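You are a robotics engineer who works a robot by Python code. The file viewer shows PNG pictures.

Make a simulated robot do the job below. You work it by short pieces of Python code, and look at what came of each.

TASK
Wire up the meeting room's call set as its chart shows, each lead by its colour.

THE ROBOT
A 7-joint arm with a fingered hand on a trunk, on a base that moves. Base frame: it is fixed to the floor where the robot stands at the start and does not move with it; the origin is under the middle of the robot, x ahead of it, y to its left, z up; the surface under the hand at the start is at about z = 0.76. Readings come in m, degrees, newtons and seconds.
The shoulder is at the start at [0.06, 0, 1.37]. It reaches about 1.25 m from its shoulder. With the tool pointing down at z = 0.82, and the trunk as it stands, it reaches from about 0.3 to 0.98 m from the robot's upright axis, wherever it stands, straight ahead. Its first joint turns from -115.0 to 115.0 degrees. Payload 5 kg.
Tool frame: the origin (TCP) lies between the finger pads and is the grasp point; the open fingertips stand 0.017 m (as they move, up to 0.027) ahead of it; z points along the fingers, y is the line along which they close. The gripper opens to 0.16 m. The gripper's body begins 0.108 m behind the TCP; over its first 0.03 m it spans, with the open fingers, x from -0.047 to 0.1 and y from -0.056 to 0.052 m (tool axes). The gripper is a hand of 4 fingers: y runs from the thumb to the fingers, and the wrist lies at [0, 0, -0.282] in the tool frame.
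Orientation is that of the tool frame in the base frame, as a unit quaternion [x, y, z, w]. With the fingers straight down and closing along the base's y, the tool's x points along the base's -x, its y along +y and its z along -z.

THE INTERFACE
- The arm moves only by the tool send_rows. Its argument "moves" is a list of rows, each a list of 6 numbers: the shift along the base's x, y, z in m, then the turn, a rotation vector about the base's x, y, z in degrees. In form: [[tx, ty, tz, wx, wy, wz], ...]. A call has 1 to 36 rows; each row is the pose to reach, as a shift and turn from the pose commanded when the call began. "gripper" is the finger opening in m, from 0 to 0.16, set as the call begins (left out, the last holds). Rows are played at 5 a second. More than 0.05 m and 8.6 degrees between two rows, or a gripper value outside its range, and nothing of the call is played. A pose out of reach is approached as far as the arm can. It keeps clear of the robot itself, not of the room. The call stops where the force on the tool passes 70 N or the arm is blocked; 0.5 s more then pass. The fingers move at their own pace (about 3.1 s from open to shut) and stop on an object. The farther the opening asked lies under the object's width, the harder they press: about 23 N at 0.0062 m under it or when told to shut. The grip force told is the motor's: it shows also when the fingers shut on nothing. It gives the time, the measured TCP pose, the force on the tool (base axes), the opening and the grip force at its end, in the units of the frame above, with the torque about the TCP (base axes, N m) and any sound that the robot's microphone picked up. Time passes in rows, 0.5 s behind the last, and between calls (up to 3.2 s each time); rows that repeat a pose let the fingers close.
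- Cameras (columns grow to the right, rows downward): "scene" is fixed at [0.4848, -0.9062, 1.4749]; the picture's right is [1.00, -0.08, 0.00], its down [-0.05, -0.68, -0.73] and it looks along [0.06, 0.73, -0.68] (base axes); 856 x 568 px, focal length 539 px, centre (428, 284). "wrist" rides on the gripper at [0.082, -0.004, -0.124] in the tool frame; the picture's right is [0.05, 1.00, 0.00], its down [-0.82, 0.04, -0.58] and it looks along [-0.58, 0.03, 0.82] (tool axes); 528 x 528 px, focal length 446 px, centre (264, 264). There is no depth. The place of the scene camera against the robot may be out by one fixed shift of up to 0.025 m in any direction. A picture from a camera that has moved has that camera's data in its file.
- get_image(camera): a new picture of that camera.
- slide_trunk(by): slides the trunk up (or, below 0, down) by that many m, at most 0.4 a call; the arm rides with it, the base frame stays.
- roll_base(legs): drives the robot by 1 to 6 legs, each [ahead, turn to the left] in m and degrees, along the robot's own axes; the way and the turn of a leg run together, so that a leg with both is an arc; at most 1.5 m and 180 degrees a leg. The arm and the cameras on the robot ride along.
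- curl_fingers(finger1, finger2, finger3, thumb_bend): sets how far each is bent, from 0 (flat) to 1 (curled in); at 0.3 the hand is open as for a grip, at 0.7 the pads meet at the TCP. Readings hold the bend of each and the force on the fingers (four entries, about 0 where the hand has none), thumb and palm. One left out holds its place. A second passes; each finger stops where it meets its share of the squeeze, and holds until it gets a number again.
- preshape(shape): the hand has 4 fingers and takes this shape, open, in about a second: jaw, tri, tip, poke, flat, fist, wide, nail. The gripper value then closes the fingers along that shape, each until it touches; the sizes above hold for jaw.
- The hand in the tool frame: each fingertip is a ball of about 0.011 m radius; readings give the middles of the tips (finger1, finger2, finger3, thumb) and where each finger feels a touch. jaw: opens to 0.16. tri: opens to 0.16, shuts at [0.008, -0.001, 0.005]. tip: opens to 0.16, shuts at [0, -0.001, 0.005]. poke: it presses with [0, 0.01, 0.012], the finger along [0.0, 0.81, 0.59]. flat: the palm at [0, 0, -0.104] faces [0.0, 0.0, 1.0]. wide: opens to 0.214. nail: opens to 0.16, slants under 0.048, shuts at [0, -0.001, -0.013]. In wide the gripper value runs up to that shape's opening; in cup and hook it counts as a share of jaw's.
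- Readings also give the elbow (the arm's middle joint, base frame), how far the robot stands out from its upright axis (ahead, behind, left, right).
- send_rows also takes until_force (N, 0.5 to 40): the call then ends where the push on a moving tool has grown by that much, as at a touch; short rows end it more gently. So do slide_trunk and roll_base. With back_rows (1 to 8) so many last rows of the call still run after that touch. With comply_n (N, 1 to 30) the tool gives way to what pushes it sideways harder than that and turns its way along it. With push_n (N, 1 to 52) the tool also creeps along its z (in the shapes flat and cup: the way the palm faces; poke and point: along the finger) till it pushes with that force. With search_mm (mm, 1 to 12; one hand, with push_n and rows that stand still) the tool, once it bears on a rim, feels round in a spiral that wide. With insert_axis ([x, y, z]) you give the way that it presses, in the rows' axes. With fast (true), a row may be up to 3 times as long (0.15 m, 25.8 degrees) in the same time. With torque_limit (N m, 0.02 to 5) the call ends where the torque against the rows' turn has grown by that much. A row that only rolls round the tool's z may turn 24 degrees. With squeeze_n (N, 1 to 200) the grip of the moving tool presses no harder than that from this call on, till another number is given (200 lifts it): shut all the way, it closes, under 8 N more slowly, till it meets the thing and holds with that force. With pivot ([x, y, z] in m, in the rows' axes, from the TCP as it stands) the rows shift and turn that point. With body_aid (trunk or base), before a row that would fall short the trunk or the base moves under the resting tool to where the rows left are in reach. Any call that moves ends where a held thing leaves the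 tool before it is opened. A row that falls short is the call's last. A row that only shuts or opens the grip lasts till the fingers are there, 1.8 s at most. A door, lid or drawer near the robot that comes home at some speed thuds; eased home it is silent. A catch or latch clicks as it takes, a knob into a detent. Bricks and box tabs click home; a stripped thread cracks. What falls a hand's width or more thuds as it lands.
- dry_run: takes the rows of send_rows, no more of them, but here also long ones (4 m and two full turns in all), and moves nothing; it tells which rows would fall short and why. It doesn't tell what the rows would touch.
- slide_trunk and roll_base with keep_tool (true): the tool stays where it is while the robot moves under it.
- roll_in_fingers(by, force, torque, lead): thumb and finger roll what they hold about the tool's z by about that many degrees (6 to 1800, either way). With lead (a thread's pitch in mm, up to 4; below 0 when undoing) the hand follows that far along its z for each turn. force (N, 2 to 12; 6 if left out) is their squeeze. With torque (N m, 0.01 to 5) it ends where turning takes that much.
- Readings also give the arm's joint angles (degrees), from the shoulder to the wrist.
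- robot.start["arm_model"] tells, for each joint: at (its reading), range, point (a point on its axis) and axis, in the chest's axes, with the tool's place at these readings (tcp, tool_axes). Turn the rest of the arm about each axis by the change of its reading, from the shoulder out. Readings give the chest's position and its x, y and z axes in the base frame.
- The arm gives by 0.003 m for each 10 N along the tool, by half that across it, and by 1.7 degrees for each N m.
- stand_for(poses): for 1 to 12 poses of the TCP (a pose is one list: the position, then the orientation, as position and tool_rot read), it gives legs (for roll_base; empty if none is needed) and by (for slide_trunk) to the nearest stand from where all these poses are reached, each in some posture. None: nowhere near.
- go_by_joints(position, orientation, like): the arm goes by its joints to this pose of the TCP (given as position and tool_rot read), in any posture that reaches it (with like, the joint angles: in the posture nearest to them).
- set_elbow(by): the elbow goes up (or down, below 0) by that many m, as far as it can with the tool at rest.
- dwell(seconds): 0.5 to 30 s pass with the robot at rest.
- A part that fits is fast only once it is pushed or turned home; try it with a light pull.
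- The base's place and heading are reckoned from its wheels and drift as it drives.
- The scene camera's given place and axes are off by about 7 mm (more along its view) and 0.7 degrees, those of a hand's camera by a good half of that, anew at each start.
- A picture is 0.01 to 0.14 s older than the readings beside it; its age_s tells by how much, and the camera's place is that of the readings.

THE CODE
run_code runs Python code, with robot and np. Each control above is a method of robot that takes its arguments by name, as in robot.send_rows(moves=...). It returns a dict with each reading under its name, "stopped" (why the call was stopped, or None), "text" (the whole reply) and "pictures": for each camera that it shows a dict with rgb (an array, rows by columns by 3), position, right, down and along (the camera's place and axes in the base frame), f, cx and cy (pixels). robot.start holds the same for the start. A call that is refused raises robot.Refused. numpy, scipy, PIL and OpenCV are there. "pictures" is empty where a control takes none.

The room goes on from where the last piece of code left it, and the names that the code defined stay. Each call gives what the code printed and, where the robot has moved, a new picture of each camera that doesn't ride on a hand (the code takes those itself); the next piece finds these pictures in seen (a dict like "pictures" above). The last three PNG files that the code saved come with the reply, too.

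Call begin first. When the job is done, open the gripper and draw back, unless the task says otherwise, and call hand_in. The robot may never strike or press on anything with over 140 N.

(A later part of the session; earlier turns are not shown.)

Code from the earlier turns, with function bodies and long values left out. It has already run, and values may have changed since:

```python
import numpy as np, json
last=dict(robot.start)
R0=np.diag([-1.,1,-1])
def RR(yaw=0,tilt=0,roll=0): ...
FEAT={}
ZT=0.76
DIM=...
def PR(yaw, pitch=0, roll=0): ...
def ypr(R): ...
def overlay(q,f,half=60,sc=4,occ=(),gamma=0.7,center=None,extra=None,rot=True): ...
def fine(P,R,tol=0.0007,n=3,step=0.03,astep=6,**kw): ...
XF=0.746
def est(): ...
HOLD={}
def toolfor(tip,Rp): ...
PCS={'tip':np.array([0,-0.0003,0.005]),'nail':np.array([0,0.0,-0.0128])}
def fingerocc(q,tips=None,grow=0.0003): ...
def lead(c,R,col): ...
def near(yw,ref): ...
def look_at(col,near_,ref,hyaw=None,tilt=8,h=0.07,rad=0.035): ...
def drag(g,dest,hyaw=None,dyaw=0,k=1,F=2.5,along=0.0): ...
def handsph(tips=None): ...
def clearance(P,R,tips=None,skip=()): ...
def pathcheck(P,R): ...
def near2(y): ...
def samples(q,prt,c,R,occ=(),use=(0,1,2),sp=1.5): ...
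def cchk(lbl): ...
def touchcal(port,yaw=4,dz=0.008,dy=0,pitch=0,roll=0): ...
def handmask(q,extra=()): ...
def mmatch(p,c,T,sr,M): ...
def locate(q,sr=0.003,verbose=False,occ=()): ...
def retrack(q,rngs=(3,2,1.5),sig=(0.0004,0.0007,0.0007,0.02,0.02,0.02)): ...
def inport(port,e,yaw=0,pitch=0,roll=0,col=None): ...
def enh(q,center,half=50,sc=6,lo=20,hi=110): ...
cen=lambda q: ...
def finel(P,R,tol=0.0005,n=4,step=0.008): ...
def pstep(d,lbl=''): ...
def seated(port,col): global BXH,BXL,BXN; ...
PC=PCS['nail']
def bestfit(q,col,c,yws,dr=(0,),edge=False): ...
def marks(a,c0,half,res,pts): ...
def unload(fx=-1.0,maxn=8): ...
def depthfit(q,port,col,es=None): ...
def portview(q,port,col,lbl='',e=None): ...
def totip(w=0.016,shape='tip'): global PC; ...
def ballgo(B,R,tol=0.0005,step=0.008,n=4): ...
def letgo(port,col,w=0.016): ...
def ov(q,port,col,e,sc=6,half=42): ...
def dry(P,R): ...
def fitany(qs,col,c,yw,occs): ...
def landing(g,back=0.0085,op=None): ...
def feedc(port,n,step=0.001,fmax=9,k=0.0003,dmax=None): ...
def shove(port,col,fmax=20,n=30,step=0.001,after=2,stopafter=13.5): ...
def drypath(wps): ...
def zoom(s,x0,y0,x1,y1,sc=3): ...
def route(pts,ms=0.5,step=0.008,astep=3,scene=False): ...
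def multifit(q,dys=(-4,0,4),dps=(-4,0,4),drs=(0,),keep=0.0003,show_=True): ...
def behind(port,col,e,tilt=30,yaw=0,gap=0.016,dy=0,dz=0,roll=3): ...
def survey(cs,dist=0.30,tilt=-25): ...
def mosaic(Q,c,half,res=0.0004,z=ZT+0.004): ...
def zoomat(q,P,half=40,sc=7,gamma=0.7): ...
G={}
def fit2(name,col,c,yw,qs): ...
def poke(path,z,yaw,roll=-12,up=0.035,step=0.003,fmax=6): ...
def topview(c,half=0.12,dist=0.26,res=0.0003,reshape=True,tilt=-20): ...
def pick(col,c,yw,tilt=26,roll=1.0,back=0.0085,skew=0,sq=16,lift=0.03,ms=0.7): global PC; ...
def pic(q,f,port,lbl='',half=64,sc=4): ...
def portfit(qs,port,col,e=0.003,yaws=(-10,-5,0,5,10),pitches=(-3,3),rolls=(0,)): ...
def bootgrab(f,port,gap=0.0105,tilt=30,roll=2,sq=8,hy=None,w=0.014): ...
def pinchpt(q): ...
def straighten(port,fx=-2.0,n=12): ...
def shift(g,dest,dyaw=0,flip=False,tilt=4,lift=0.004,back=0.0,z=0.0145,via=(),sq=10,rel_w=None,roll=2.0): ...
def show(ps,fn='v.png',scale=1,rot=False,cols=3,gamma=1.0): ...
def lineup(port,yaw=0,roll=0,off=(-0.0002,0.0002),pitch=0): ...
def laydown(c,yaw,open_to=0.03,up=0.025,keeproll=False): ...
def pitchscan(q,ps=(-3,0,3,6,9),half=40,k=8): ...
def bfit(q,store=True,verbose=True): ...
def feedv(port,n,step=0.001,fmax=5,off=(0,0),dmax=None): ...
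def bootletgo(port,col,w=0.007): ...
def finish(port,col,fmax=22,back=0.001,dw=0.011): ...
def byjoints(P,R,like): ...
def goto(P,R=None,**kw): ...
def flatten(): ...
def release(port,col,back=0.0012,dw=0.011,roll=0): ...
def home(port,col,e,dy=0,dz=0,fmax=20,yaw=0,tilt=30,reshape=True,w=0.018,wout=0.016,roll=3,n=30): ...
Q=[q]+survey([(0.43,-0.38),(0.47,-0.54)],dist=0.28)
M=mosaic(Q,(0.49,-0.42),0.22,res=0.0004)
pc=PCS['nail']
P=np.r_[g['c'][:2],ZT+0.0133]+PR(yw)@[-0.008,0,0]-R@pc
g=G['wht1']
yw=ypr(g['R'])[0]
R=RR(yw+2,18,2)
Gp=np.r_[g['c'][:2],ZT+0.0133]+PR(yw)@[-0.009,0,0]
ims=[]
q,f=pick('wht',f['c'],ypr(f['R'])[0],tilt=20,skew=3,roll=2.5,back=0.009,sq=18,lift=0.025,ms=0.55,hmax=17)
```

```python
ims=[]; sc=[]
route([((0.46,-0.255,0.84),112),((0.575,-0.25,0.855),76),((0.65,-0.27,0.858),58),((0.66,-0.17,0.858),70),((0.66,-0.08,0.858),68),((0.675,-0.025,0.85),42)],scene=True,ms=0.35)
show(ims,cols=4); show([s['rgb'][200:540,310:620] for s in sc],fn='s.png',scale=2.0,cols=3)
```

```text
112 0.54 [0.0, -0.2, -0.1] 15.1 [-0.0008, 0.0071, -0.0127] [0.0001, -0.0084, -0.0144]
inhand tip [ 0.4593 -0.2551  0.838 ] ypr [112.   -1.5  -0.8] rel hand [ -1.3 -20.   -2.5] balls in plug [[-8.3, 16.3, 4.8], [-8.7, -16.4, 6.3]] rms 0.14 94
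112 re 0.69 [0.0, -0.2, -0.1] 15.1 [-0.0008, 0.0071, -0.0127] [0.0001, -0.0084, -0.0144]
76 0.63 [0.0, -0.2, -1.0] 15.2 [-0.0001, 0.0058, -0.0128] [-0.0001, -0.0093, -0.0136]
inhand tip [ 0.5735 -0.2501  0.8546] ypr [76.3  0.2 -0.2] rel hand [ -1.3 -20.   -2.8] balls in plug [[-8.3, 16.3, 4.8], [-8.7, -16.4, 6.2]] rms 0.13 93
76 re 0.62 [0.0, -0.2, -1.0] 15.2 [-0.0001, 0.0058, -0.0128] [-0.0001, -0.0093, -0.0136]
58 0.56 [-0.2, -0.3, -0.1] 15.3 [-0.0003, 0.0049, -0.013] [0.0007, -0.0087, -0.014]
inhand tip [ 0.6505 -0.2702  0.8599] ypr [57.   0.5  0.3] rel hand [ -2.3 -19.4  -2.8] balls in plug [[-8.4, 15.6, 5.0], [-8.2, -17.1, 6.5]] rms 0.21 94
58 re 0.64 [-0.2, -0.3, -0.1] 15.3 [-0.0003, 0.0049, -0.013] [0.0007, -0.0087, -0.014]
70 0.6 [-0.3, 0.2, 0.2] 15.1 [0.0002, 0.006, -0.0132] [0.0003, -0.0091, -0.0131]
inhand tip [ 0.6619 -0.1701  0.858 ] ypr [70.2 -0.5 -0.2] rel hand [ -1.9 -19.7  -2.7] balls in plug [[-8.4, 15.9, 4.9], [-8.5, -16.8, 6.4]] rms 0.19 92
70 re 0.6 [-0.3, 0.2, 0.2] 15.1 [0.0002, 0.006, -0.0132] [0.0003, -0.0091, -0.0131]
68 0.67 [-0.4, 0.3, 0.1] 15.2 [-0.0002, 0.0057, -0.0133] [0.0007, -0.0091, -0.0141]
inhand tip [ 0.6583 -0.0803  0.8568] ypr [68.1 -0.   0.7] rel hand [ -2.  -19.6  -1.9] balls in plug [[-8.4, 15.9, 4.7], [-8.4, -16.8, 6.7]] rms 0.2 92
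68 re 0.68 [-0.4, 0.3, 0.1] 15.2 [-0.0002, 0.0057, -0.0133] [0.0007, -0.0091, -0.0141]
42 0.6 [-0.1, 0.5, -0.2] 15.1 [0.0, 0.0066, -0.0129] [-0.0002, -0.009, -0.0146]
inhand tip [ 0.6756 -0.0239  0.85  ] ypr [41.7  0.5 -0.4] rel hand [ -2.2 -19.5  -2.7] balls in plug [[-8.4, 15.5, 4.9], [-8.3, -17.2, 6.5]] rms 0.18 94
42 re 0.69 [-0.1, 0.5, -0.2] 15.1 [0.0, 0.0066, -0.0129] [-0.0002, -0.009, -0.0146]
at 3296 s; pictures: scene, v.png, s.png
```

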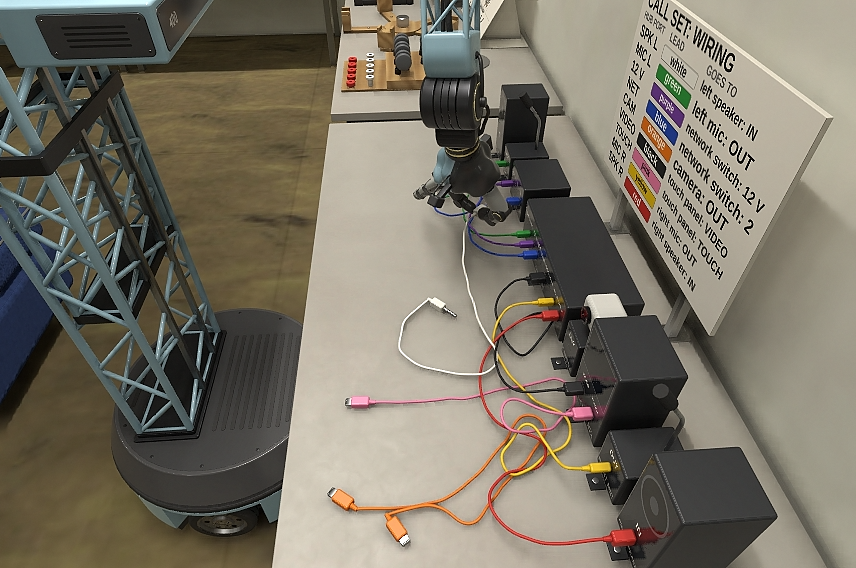

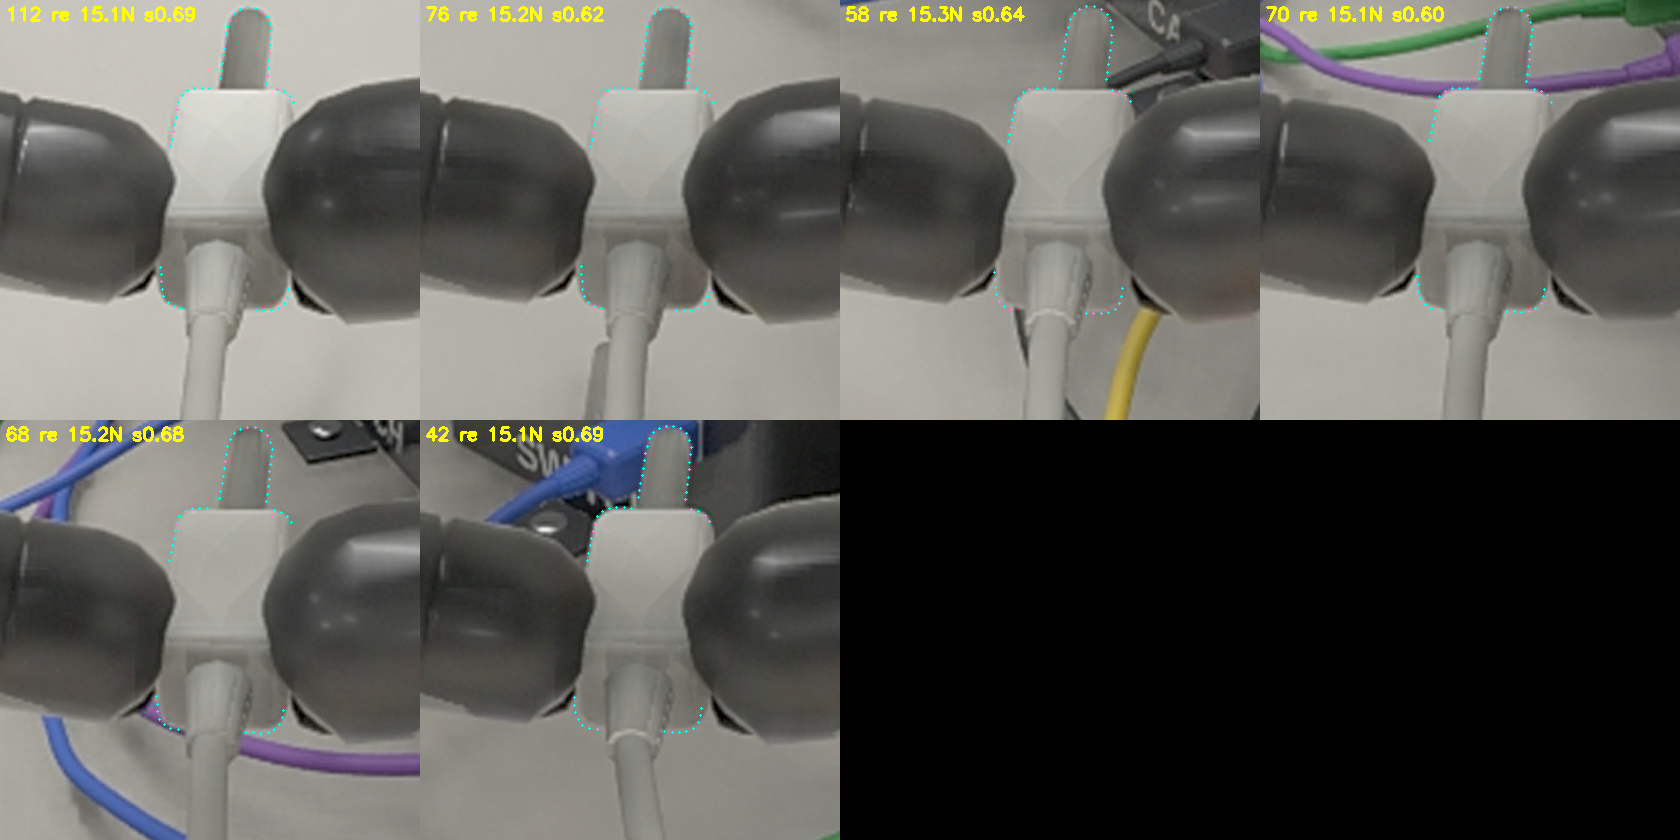

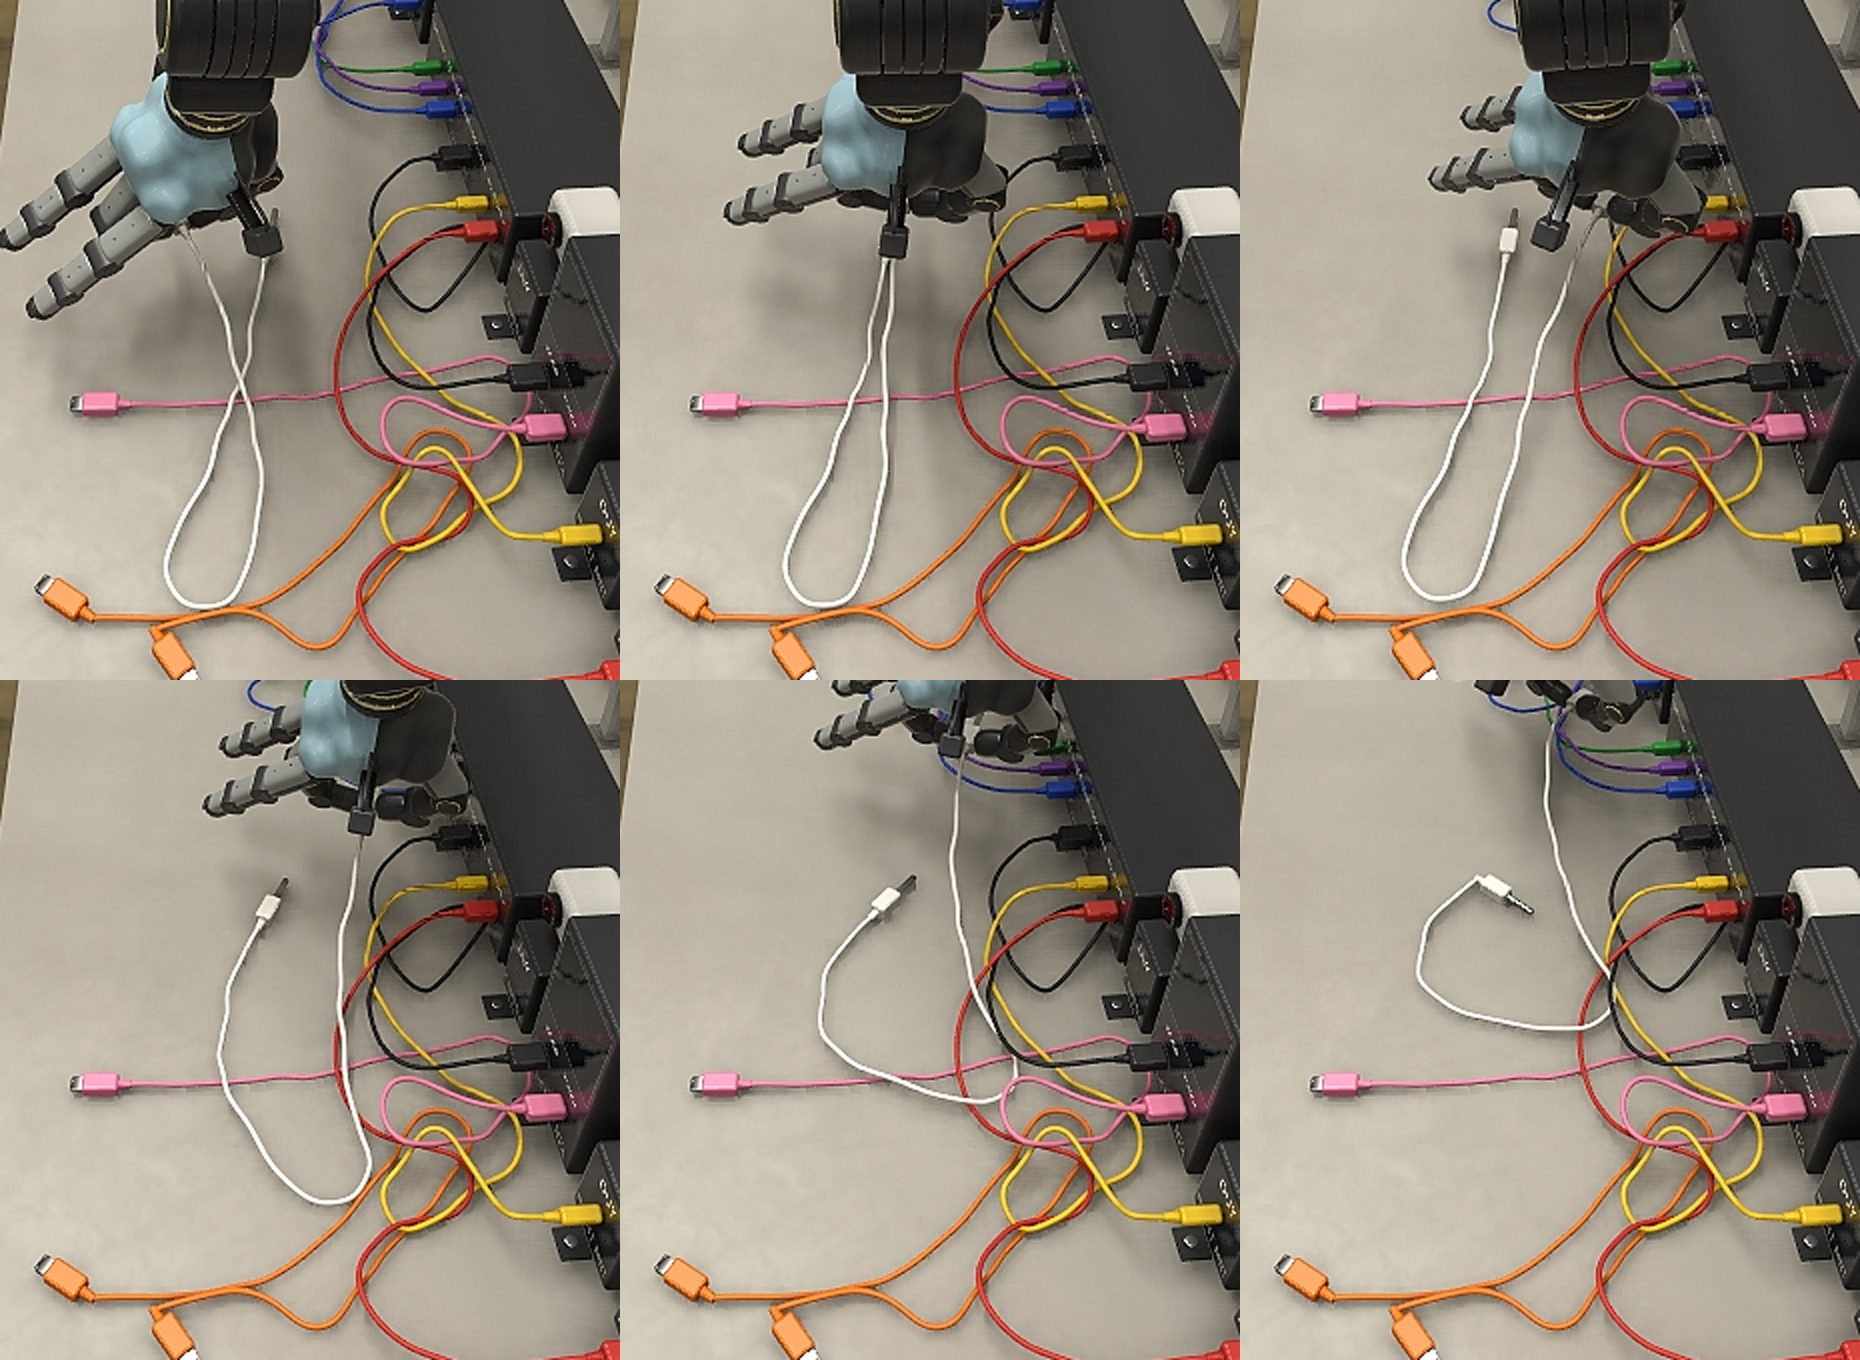

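```python
X=FEAT['hSPKL']['X']; print(X, ypr(R0@HOLD['R']))
for pitch in (0,-3):
  for roll in (0,-5,-8,-11,-14):
    out=[]
    for e in (0.008,0.013,0.017):
        P,R=toolfor([XF+e,X[1],X[2]],PR(0,pitch,roll)); out.append((clearance(P,R,skip=('f3','f1','f2'))[0],clearance(P,R,skip=('th','f1','f2'))[::2],clearance(P,R,skip=('th','f3'))[0]))
    print(pitch,roll,out,(np.array(last['fingertips'])[[0,2]]@R.T+P).round(3).tolist())
```

```text
[ 0.7461 -0.0361  0.7995] [ -2.2271 -19.4502  -2.677 ]
0 0 [(-0.0028, (0.0096, 'SW'), 0.0258), (-0.0055, (0.0046, 'SW'), 0.0238), (-0.0061, (0.0006, 'SW'), 0.0219)] [[0.678, 0.089, 0.801], [0.734, 0.091, 0.821]]
0 -5 [(-0.0013, (0.0072, 'plug_S12'), 0.0226), (-0.0035, (0.0046, 'SW'), 0.0209), (-0.0038, (0.0006, 'SW'), 0.019)] [[0.678, 0.089, 0.79], [0.734, 0.092, 0.809]]
0 -8 [(-0.0003, (0.0063, 'plug_S12'), 0.0206), (-0.0023, (0.0046, 'SW'), 0.0184), (-0.0025, (0.0006, 'SW'), 0.0171)] [[0.678, 0.088, 0.783], [0.734, 0.093, 0.803]]
0 -11 [(0.0008, (0.0063, 'plug_S12'), 0.0182), (-0.001, (0.0046, 'SW'), 0.0158), (-0.0012, (0.0006, 'SW'), 0.0144)] [[0.678, 0.087, 0.777], [0.734, 0.093, 0.796]]
0 -14 [(0.0019, (0.0073, 'plug_S12'), 0.016), (0.0002, (0.0046, 'SW'), 0.0135), (0.0, (0.0006, 'SW'), 0.0119)] [[0.678, 0.086, 0.77], [0.734, 0.092, 0.789]]
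-3 0 [(-0.0015, (0.0085, 'SW'), 0.0269), (-0.0036, (0.0035, 'SW'), 0.0246), (-0.0037, (-0.0005, 'SW'), 0.0229)] [[0.678, 0.089, 0.805], [0.735, 0.091, 0.822]]
-3 -5 [(0.0002, (0.0076, 'plug_S12'), 0.0236), (-0.0015, (0.004, 'SW'), 0.0215), (-0.0016, (0.0, 'SW'), 0.0197)] [[0.677, 0.089, 0.794], [0.735, 0.092, 0.811]]
-3 -8 [(0.0013, (0.0063, 'plug_S12'), 0.0218), (-0.0002, (0.0044, 'SW'), 0.02), (-0.0006, (0.0004, 'SW'), 0.0181)] [[0.677, 0.088, 0.788], [0.734, 0.093, 0.804]]
-3 -11 [(0.0024, (0.0063, 'plug_S12'), 0.0194), (0.0011, (0.0047, 'SW'), 0.0173), (0.0005, (0.0007, 'SW'), 0.016)] [[0.677, 0.087, 0.781], [0.734, 0.093, 0.797]]
-3 -14 [(0.0036, (0.007, 'plug_S12'), 0.0171), (0.0024, (0.0051, 'SW'), 0.0148), (0.0015, (0.0011, 'SW'), 0.0135)] [[0.676, 0.086, 0.775], [0.734, 0.092, 0.791]]
at 3296 s; pictures: none, as the robot has not moved
```

```python
ims=[]; sc=[]
route([((0.705,-0.03,0.84),10,0,-4),((0.726,-0.036,0.825),1,0,-8)],ms=0.35)
multifit(est(),dys=(-2,0,2),dps=(-2,0,2),keep=0.0003)
ok=touchcal('hSPKL',yaw=1,dz=0.009,roll=-10); print(ok)
multifit(est(),dys=(-2,0,2),dps=(-2,0,2),keep=0.0001,show_=False)
q,f=lineup('hSPKL',yaw=0,roll=-10,pitch=-1,off=(-0.0002,0.0002))
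show(ims)
```

```text
10 0.66 [-0.1, 0.3, -0.5] 15.3 [-0.0003, 0.006, -0.0133] [0.0003, -0.0083, -0.0152]
inhand tip [ 0.7047 -0.0304  0.8428] ypr [10.   0.3 -4.2] rel hand [ -2.3 -19.3  -2.6] balls in plug [[-8.6, 15.5, 4.7], [-8.4, -17.2, 6.3]] rms 0.21 94
10 re 0.7 [-0.1, 0.3, -0.5] 15.3 [-0.0003, 0.006, -0.0133] [0.0003, -0.0083, -0.0152]
1 0.7 [0.1, -0.4, 0.2] 15.1 [-0.0005, 0.0054, -0.0135] [0.0005, -0.0089, -0.0138]
inhand tip [ 0.7259 -0.0359  0.8236] ypr [ 1.  -0.1 -8.7] rel hand [ -2.1 -19.2  -3.3] balls in plug [[-8.4, 15.5, 5.0], [-8.3, -17.2, 6.3]] rms 0.17 94
1 re 0.71 [0.1, -0.4, 0.2] 15.1 [-0.0005, 0.0054, -0.0135] [0.0005, -0.0089, -0.0138]
   0.725 0.17 [ 0.6822 -0.0367  0.8237] [ 1.1 -0.1 -9.2]
   0.723 0.18 [ 0.6822 -0.0367  0.8237] [ 1.  -0.1 -9.1]
   0.722 0.17 [ 0.6822 -0.0367  0.8237] [ 1.1 -0.1 -9.2]
   0.722 0.17 [ 0.6822 -0.0367  0.8237] [ 1.  -0.1 -9.2]
tip [ 0.7259 -0.0359  0.8236] rel hand [ -2.  -19.2  -3.7] balls [[-8.4, 15.5, 5.2], [-8.3, -17.2, 6.1]]
 align 1 [ 0.4 -0.7 -0.7] [-0.2  0.3 -0.1] score 0.68
 align 1 [-0.6 -0.   0.2] [-0.2  0.2 -0.1] score 0.77
touch at -0.2 [-3.06, 0.15, 0.35] [0.02, -0.04, -0.01] [0.0, 15.3, 0.0, 0.1, 15.2, 0.0] score 0.76 f3x 0.7259984036449955
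shift along ray mm [ 0.5  0.  -0.3]
True
   0.802 0.28 [ 0.7011 -0.0364  0.8084] [ 1.3  0.6 -9.6]
   0.801 0.28 [ 0.7011 -0.0364  0.8084] [ 1.3  0.6 -9.6]
   0.801 0.27 [ 0.7011 -0.0364  0.8084] [ 1.3  0.6 -9.7]
   0.801 0.28 [ 0.7011 -0.0364  0.8084] [ 1.3  0.6 -9.6]
tip [ 0.7447 -0.0354  0.8088] rel hand [ -1.8 -18.9  -3.6] balls [[-8.7, 15.6, 5.6], [-8.8, -17.1, 6.6]]
 align 1 [1.3 0.  0.3] [ 0.2 -0.3  0.2] score 0.8
   0.79 0.23 [ 0.6933 -0.0371  0.8005] [ -0.3  -0.6 -11. ]
   0.79 0.23 [ 0.6933 -0.0371  0.8005] [ -0.3  -0.6 -10.9]
   0.786 0.23 [ 0.6933 -0.0371  0.8005] [ -0.3  -0.7 -10.9]
   0.78 0.23 [ 0.6933 -0.0371  0.8005] [ -0.3  -0.9 -10.8]
tip [ 0.737  -0.0373  0.8   ] rel hand [ -1.9 -18.2  -4.3] balls [[-8.7, 15.6, 5.9], [-8.7, -17.2, 6.5]]
 align 5 [ 0.2  0.6 -0.1] [ 0.2 -0.1 -0.4] score 0.78
al depth -2.2 dy -0.8 dz 0.3 ypr [  0.4  -1.1 -10.2] score 0.78 f3x 0.7259 F [-0.01, 0.09, -0.13] ff [0.1, 15.2, 0.0, 0.0, 15.3, 0.0]
at 3316 s; pictures: scene, v.png
```

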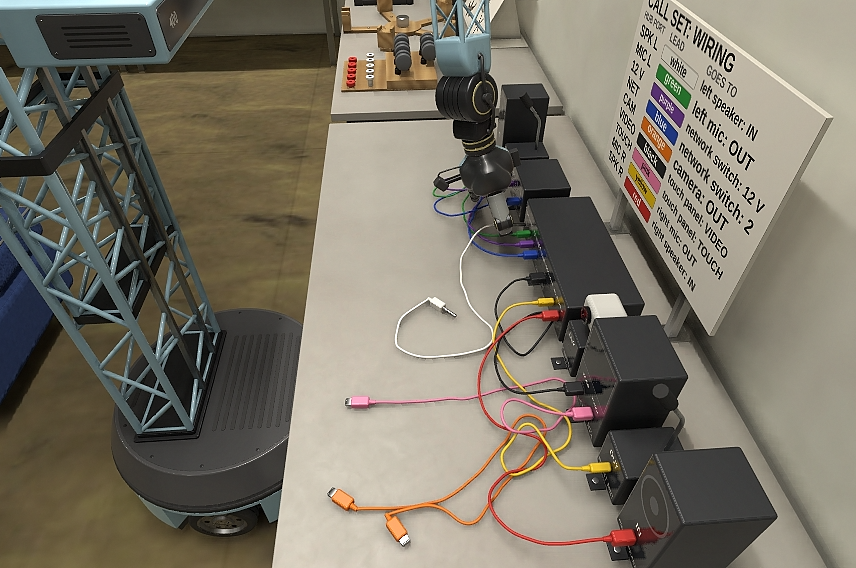

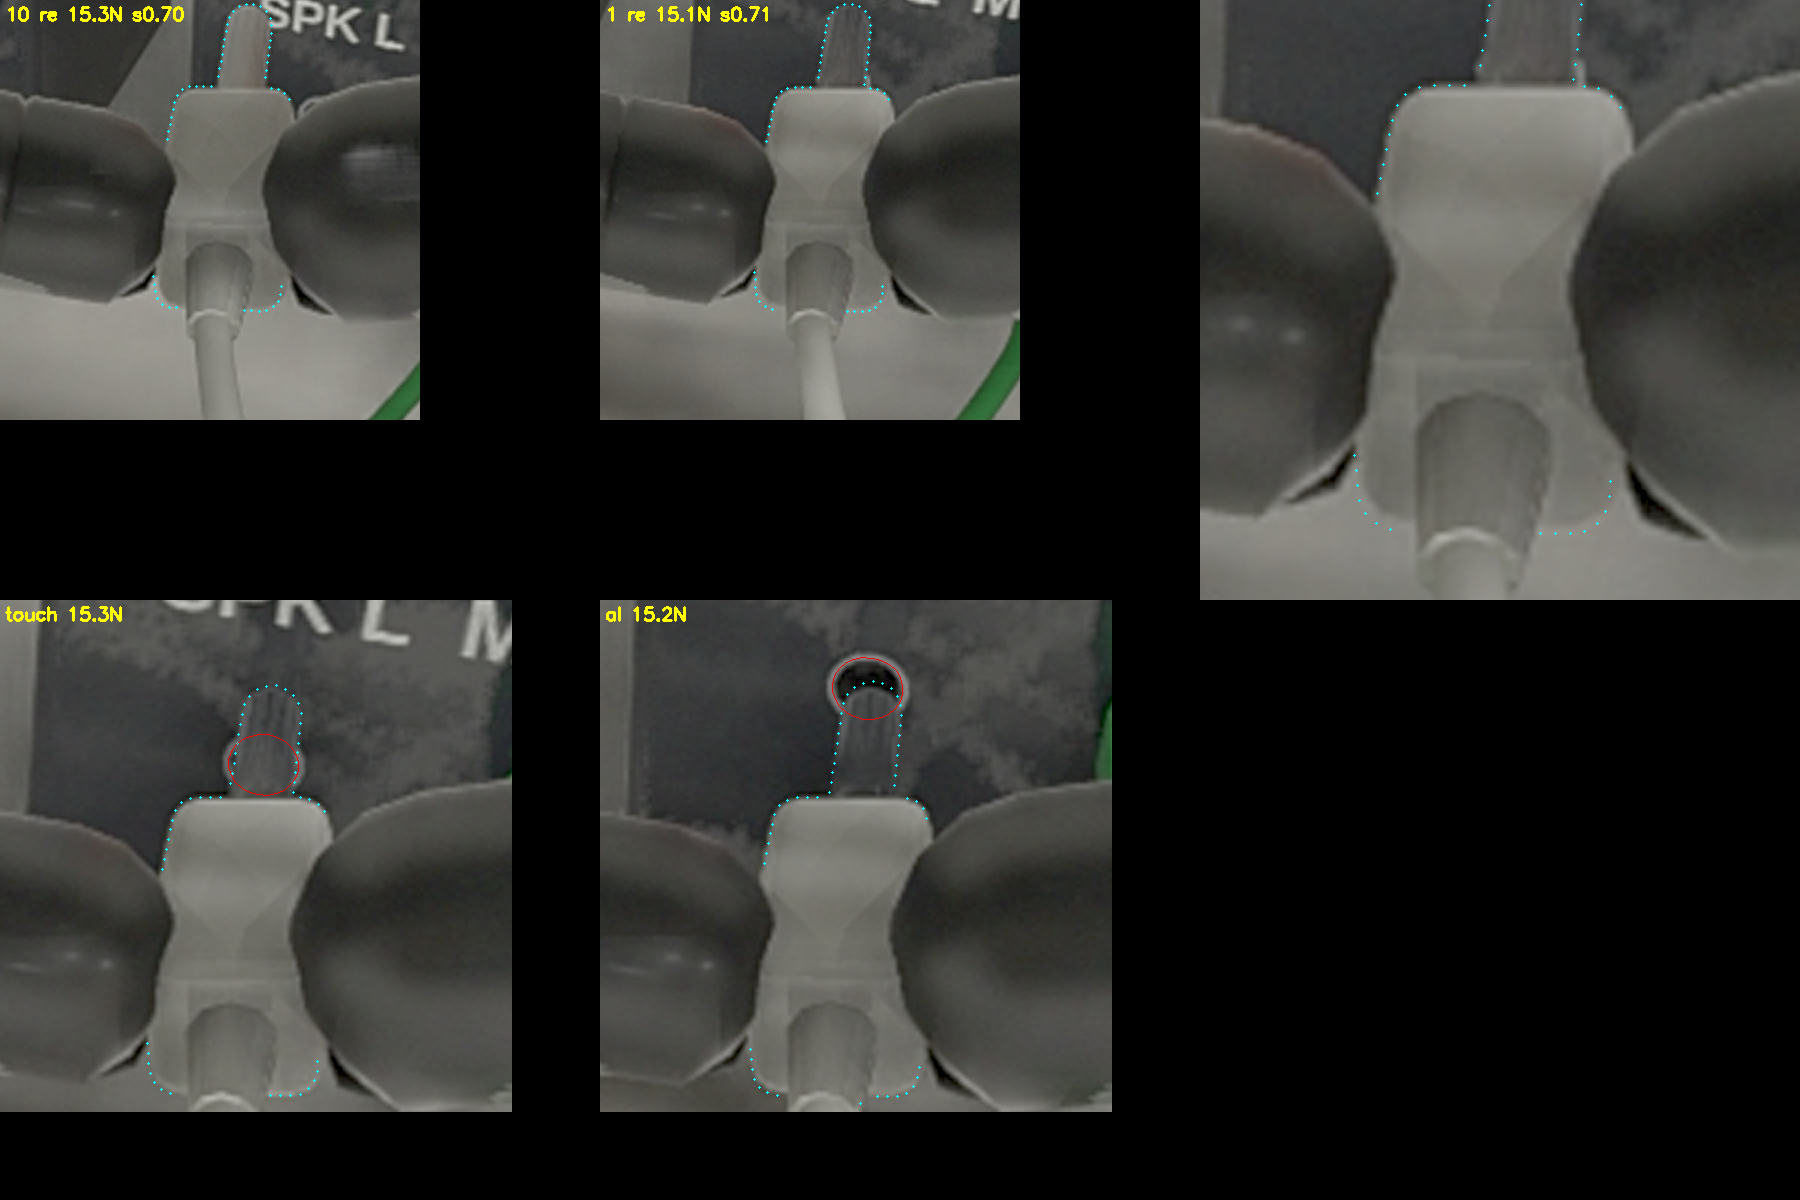

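```python
ims=[]
q,f=feedv('hSPKL',5,fmax=3.5,off=(-0.0002,0.0007))
if -last['mean force'][0]<3.5:
    q,f=feedv('hSPKL',11,step=0.0016,fmax=6,off=(-0.0002,0.0007),dmax=0.0158)
show(ims)
```

```text
depth -0.5 dy 0.3 dz 1.0 [0.33, -0.13, -0.44] [15.3, 0.0, 0.0, 15.2] score 0.75  
depth -0.4 dy 0.3 dz 1.1 [-0.4, -0.14, 0.04] [15.2, 0.0, 0.1, 15.2] score 0.72  
depth 0.9 dy 0.2 dz 0.8 [0.29, -0.1, 0.2] [15.2, 0.1, 0.1, 15.2] score 0.79  
depth 1.0 dy -0.7 dz 0.6 [0.26, 0.02, -0.44] [15.2, 0.0, 0.0, 15.1] score 0.82  
depth 3.4 dy 0.2 dz 0.4 [0.28, -0.28, 0.03] [15.2, 0.0, 0.1, 15.4] score 0.77  
depth 4.0 dy -0.6 dz 1.2 [-0.1, 0.47, -0.11] [15.3, 0.1, 0.1, 15.1] score 0.68  
depth 6.0 dy -0.6 dz 0.9 [0.05, 0.06, -0.33] [15.3, 0.1, 0.0, 15.2] score 0.69  
depth 7.0 dy -0.4 dz 0.6 [-0.34, 0.25, -0.35] [15.3, 0.1, 0.0, 15.2] score 0.67  
depth 8.5 dy -0.3 dz 0.4 [-0.2, 0.02, -0.37] [15.3, 0.0, 0.1, 15.3] score 0.61  
depth 9.8 dy -0.3 dz 0.2 [-1.76, 0.06, -0.04] [15.4, 0.0, 0.0, 15.3] score 0.62  
depth 10.6 dy -0.4 dz 0.8 [-5.12, 0.56, -0.5] [15.7, 0.0, 0.0, 15.3] score 0.63  
depth 11.7 dy -0.1 dz 0.6 [-6.04, -0.31, -0.04] [15.7, 0.0, 0.1, 15.9] score 0.66
at 3327 s; pictures: scene, v.png
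```

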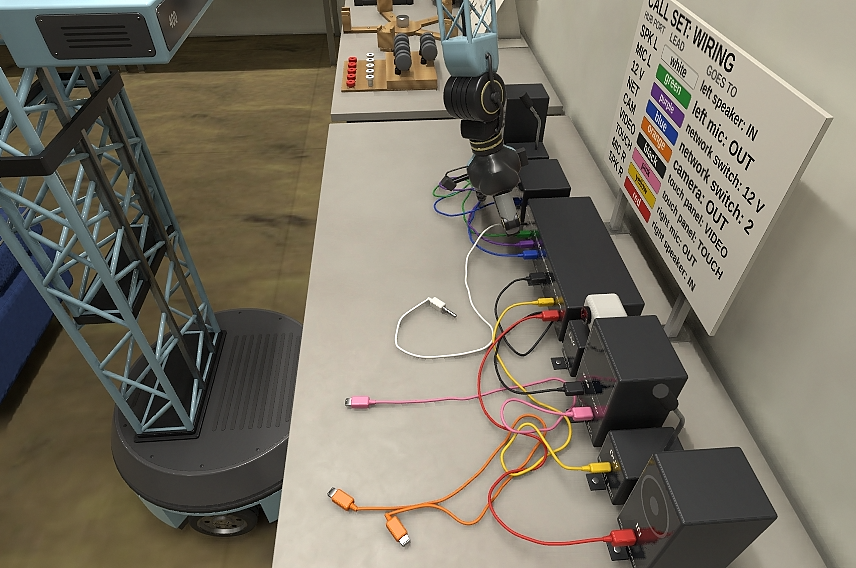

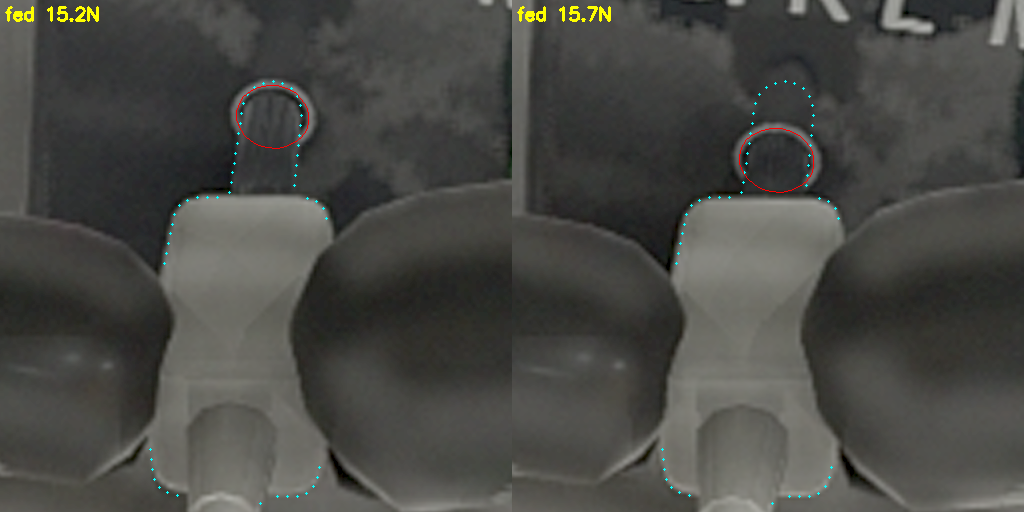

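```python
ims=[]
q,f=feedv('hSPKL',6,step=0.0012,fmax=8,off=(-0.0002,0.0005),dmax=0.0158)
show(ims)
```

```text
depth 12.9 dy -0.3 dz 0.3 [-6.52, -0.09, -0.13] [15.8, 0.1, 0.1, 15.9] score 0.65  
depth 13.9 dy -0.3 dz 0.5 [-6.5, 0.75, -0.51] [15.9, 0.1, 0.1, 15.5] score 0.64  
depth 14.4 dy -0.4 dz 0.4 [-7.84, 1.19, 0.08] [16.2, 0.0, 0.1, 17.2] score 0.62  
depth 15.2 dy -0.5 dz 0.7 [-10.15, 0.98, 0.11] [16.8, 0.0, 0.1, 18.6] score 0.53
at 3330 s; pictures: scene, v.png
```

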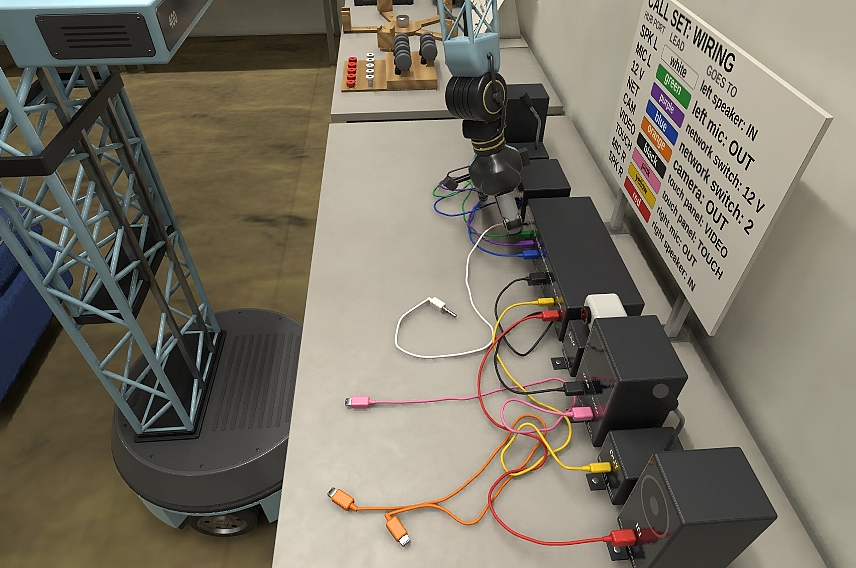

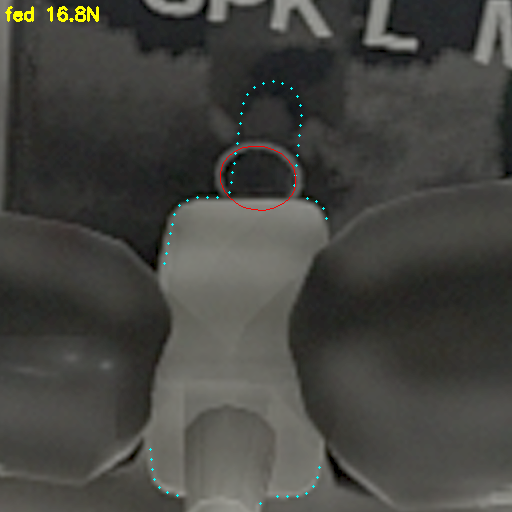

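```python
ims=[]
unload(fx=-2.5)
e,s=release('hSPKL','wht',back=0.0005,dw=0.004,roll=-10)
R=RR(0,18,0); goto(np.array([0.68,-0.036,0.845])-R@PC,R,step=0.01,hold=3)
f=portfit([locate(est())],'hSPKL','wht',e=0.015,yaws=(-3,0,3),pitches=(-2,2),rolls=(0,-10))
show(ims)
```

```text
unloaded [0.19, 0.58, -0.32] [0.0, 15.6, 0.0, 0.1, 16.0, 0.0]
opened [0.35, 0.33, 0.77] [0.1, 0.0, 0.1, 0.0, 1.2, 0.0]
released depth 14.0 score 0.41
portfit depth 12.3 ypr [  1.1  -2.3 -11.4] boot end [-55.1  -1.4   2.9] score 0.80
at 3339 s; pictures: scene, v.png
```

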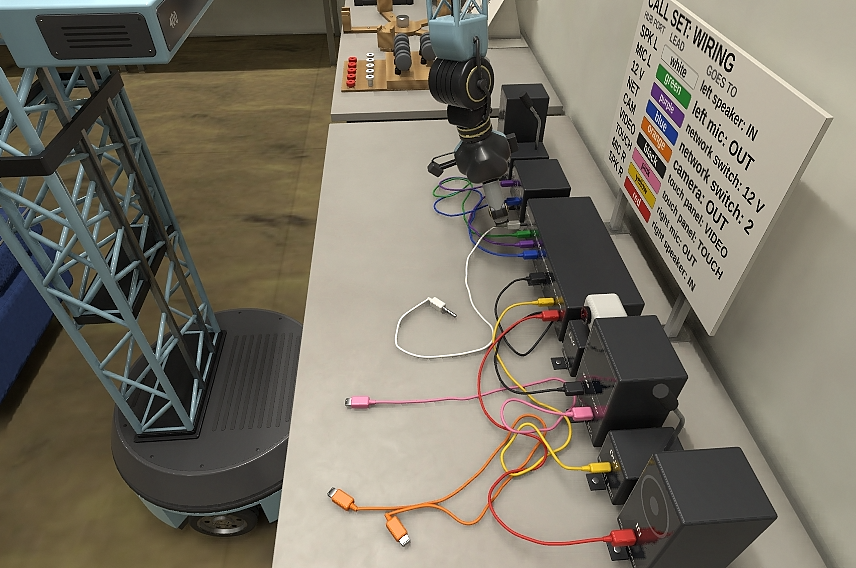

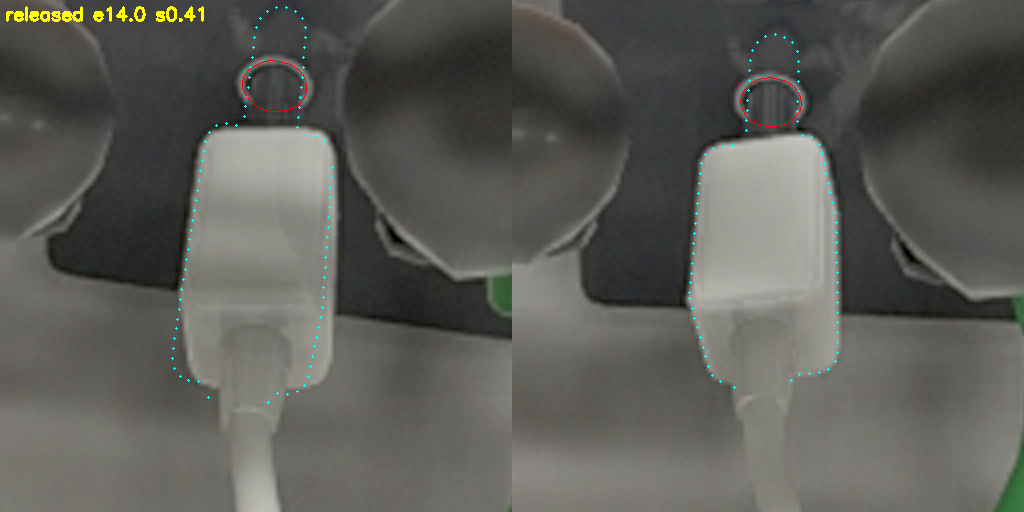

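```python
ims=[]
ok=home('hSPKL','wht',0.0125,dy=-0.001,dz=0.0005,fmax=24,w=0.012,wout=0.009,roll=-1,n=40)
print(ok); show(ims,cols=3,scale=0.8)
```

```text
above depth 14.0 score 0.49
balls [[0.6853, -0.0207, 0.7986], [0.6842, -0.0558, 0.8006]] [0.21, 0.09, -0.01]
behind depth 17.0 score 0.56
closed [-1.2, 0.04, 0.39] [0.0, 0.0, 0.0, 0.0, 0.0, 0.0]
ball x 0.6848 dy -2.0 dz -0.4 [-2.74, 0.44, 0.2] [0.1, 0.0, 0.0, 0.0]  
ball x 0.6855 dy -1.9 dz -0.3 [-4.36, 0.18, 0.25] [0.1, 0.1, 0.0, 0.0]  
ball x 0.6864 dy -2.3 dz -0.5 [-4.81, 0.29, 0.15] [0.2, 0.2, 0.1, 0.1]  
ball x 0.6878 dy -2.2 dz -0.0 [-4.32, 0.66, 0.58] [0.3, 0.3, 0.0, 0.0]  
ball x 0.6879 dy -1.8 dz 0.7 [-5.47, 0.37, 0.66] [0.2, 0.3, 0.0, 0.0]  
ball x 0.6882 dy -1.6 dz 0.1 [-7.15, 0.5, 1.2] [0.5, 0.6, 0.0, 0.1]  
ball x 0.6891 dy -1.7 dz 0.3 [-8.47, 0.69, 0.7] [0.6, 0.5, 0.0, 0.0]  
ball x 0.6898 dy -1.6 dz 0.4 [-9.19, 0.68, 0.86] [0.8, 0.6, 0.0, 0.0]  
ball x 0.6904 dy -1.8 dz -0.6 [-11.22, 0.95, 1.5] [1.2, 0.9, 0.0, 0.1]  
ball x 0.6908 dy -1.9 dz -0.4 [-11.38, 1.39, 1.36] [1.2, 0.8, 0.0, 0.1]  
ball x 0.6910 dy -2.0 dz -0.2 [-11.19, 1.26, 1.3] [1.3, 0.7, 0.0, 0.0]  
ball x 0.6915 dy -2.3 dz -0.0 [-12.68, 1.46, 1.43] [1.5, 0.7, 0.0, 0.1]  
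ball x 0.6918 dy -2.5 dz 0.0 [-13.09, 1.77, 0.94] [2.0, 0.7, 0.1, 0.1]  
ball x 0.6926 dy -2.1 dz 0.1 [-14.05, 1.13, 1.31] [2.0, 0.6, 0.1, 0.3]  
ball x 0.6954 dy -2.3 dz 0.2 [-9.75, 2.05, 0.85] [1.4, 0.6, 0.0, 0.1]  
ball x 0.6961 dy -2.1 dz 0.2 [-10.79, 1.03, 0.64] [1.4, 0.4, 0.0, 0.1]  
ball x 0.6975 dy -1.9 dz 0.4 [-11.55, 1.93, 0.64] [1.9, 0.5, 0.1, 0.0]  
ball x 0.6995 dy -1.3 dz 0.4 [-10.08, 2.05, 0.49] [2.0, 0.4, 0.0, 0.1]  
ball x 0.6995 dy -1.2 dz 0.0 [-9.83, 2.28, 1.74] [1.7, 0.8, 0.0, 0.2]  
ball x 0.7003 dy -1.3 dz 0.2 [-11.59, 2.25, 2.04] [2.3, 0.7, 0.0, 0.1]  
ball x 0.7016 dy -1.5 dz 0.1 [-12.24, 2.08, 1.42] [2.2, 0.7, 0.0, 0.2] snap 
ball x 0.7023 dy -1.3 dz 0.1 [-12.71, 2.12, 1.24] [2.2, 0.7, 0.0, 0.2]  
ball x 0.7025 dy -1.6 dz 0.2 [-13.89, 3.4, 1.14] [2.9, 0.7, 0.0, 0.3]  
pushed depth 29.5 score 0.57
unloaded [-1.21, 2.88, 0.52] [0.0, 0.9, 0.4, 0.1, 0.1, 0.0]
seat depth 30.5 score 0.62
True
at 3386 s; pictures: scene, v.png
```

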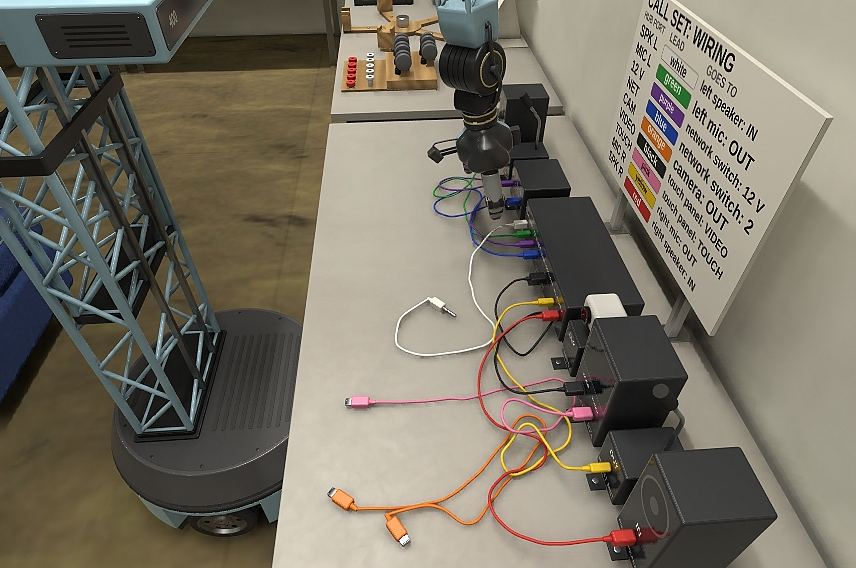

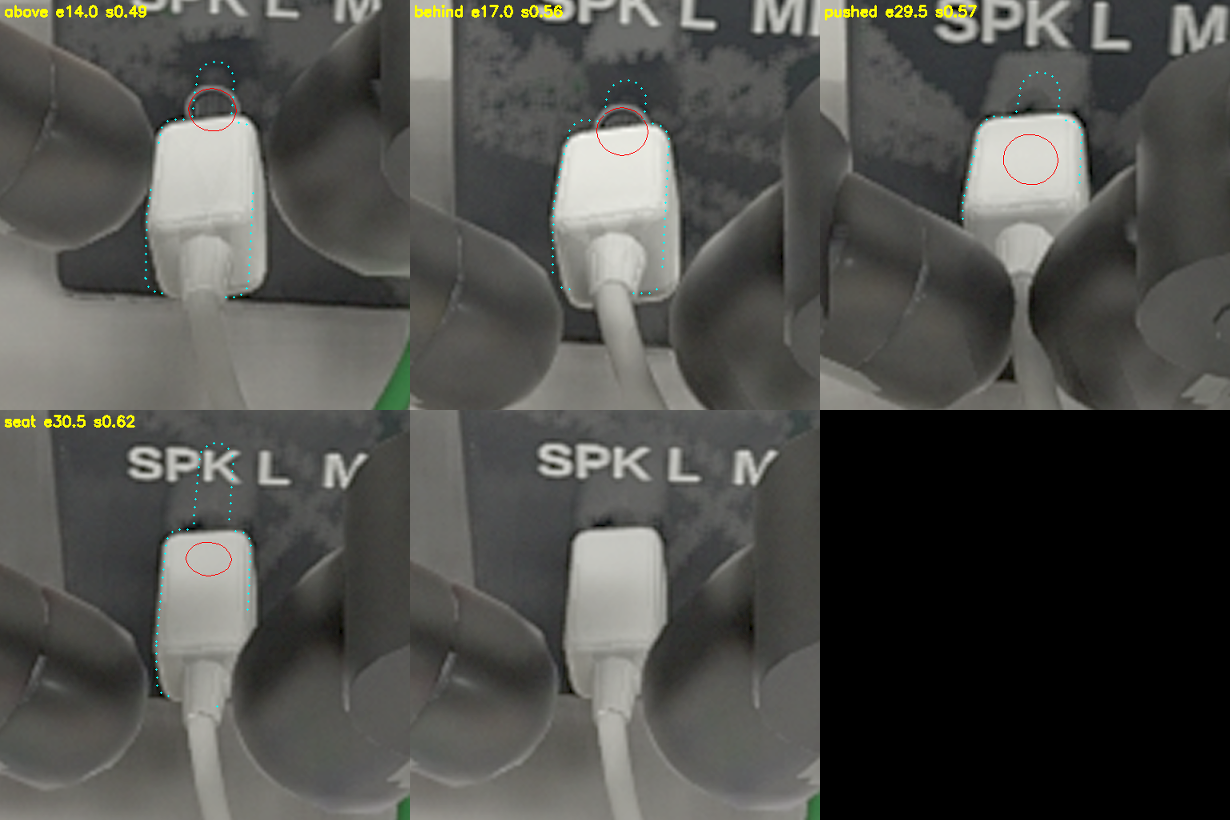

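```python
ims=[]
q,img=topview((0.56,-0.24),half=0.17,dist=0.32,res=0.00035)
show([img]); Q=[q]
```

```text
at 3391 s; pictures: scene, v.png
```

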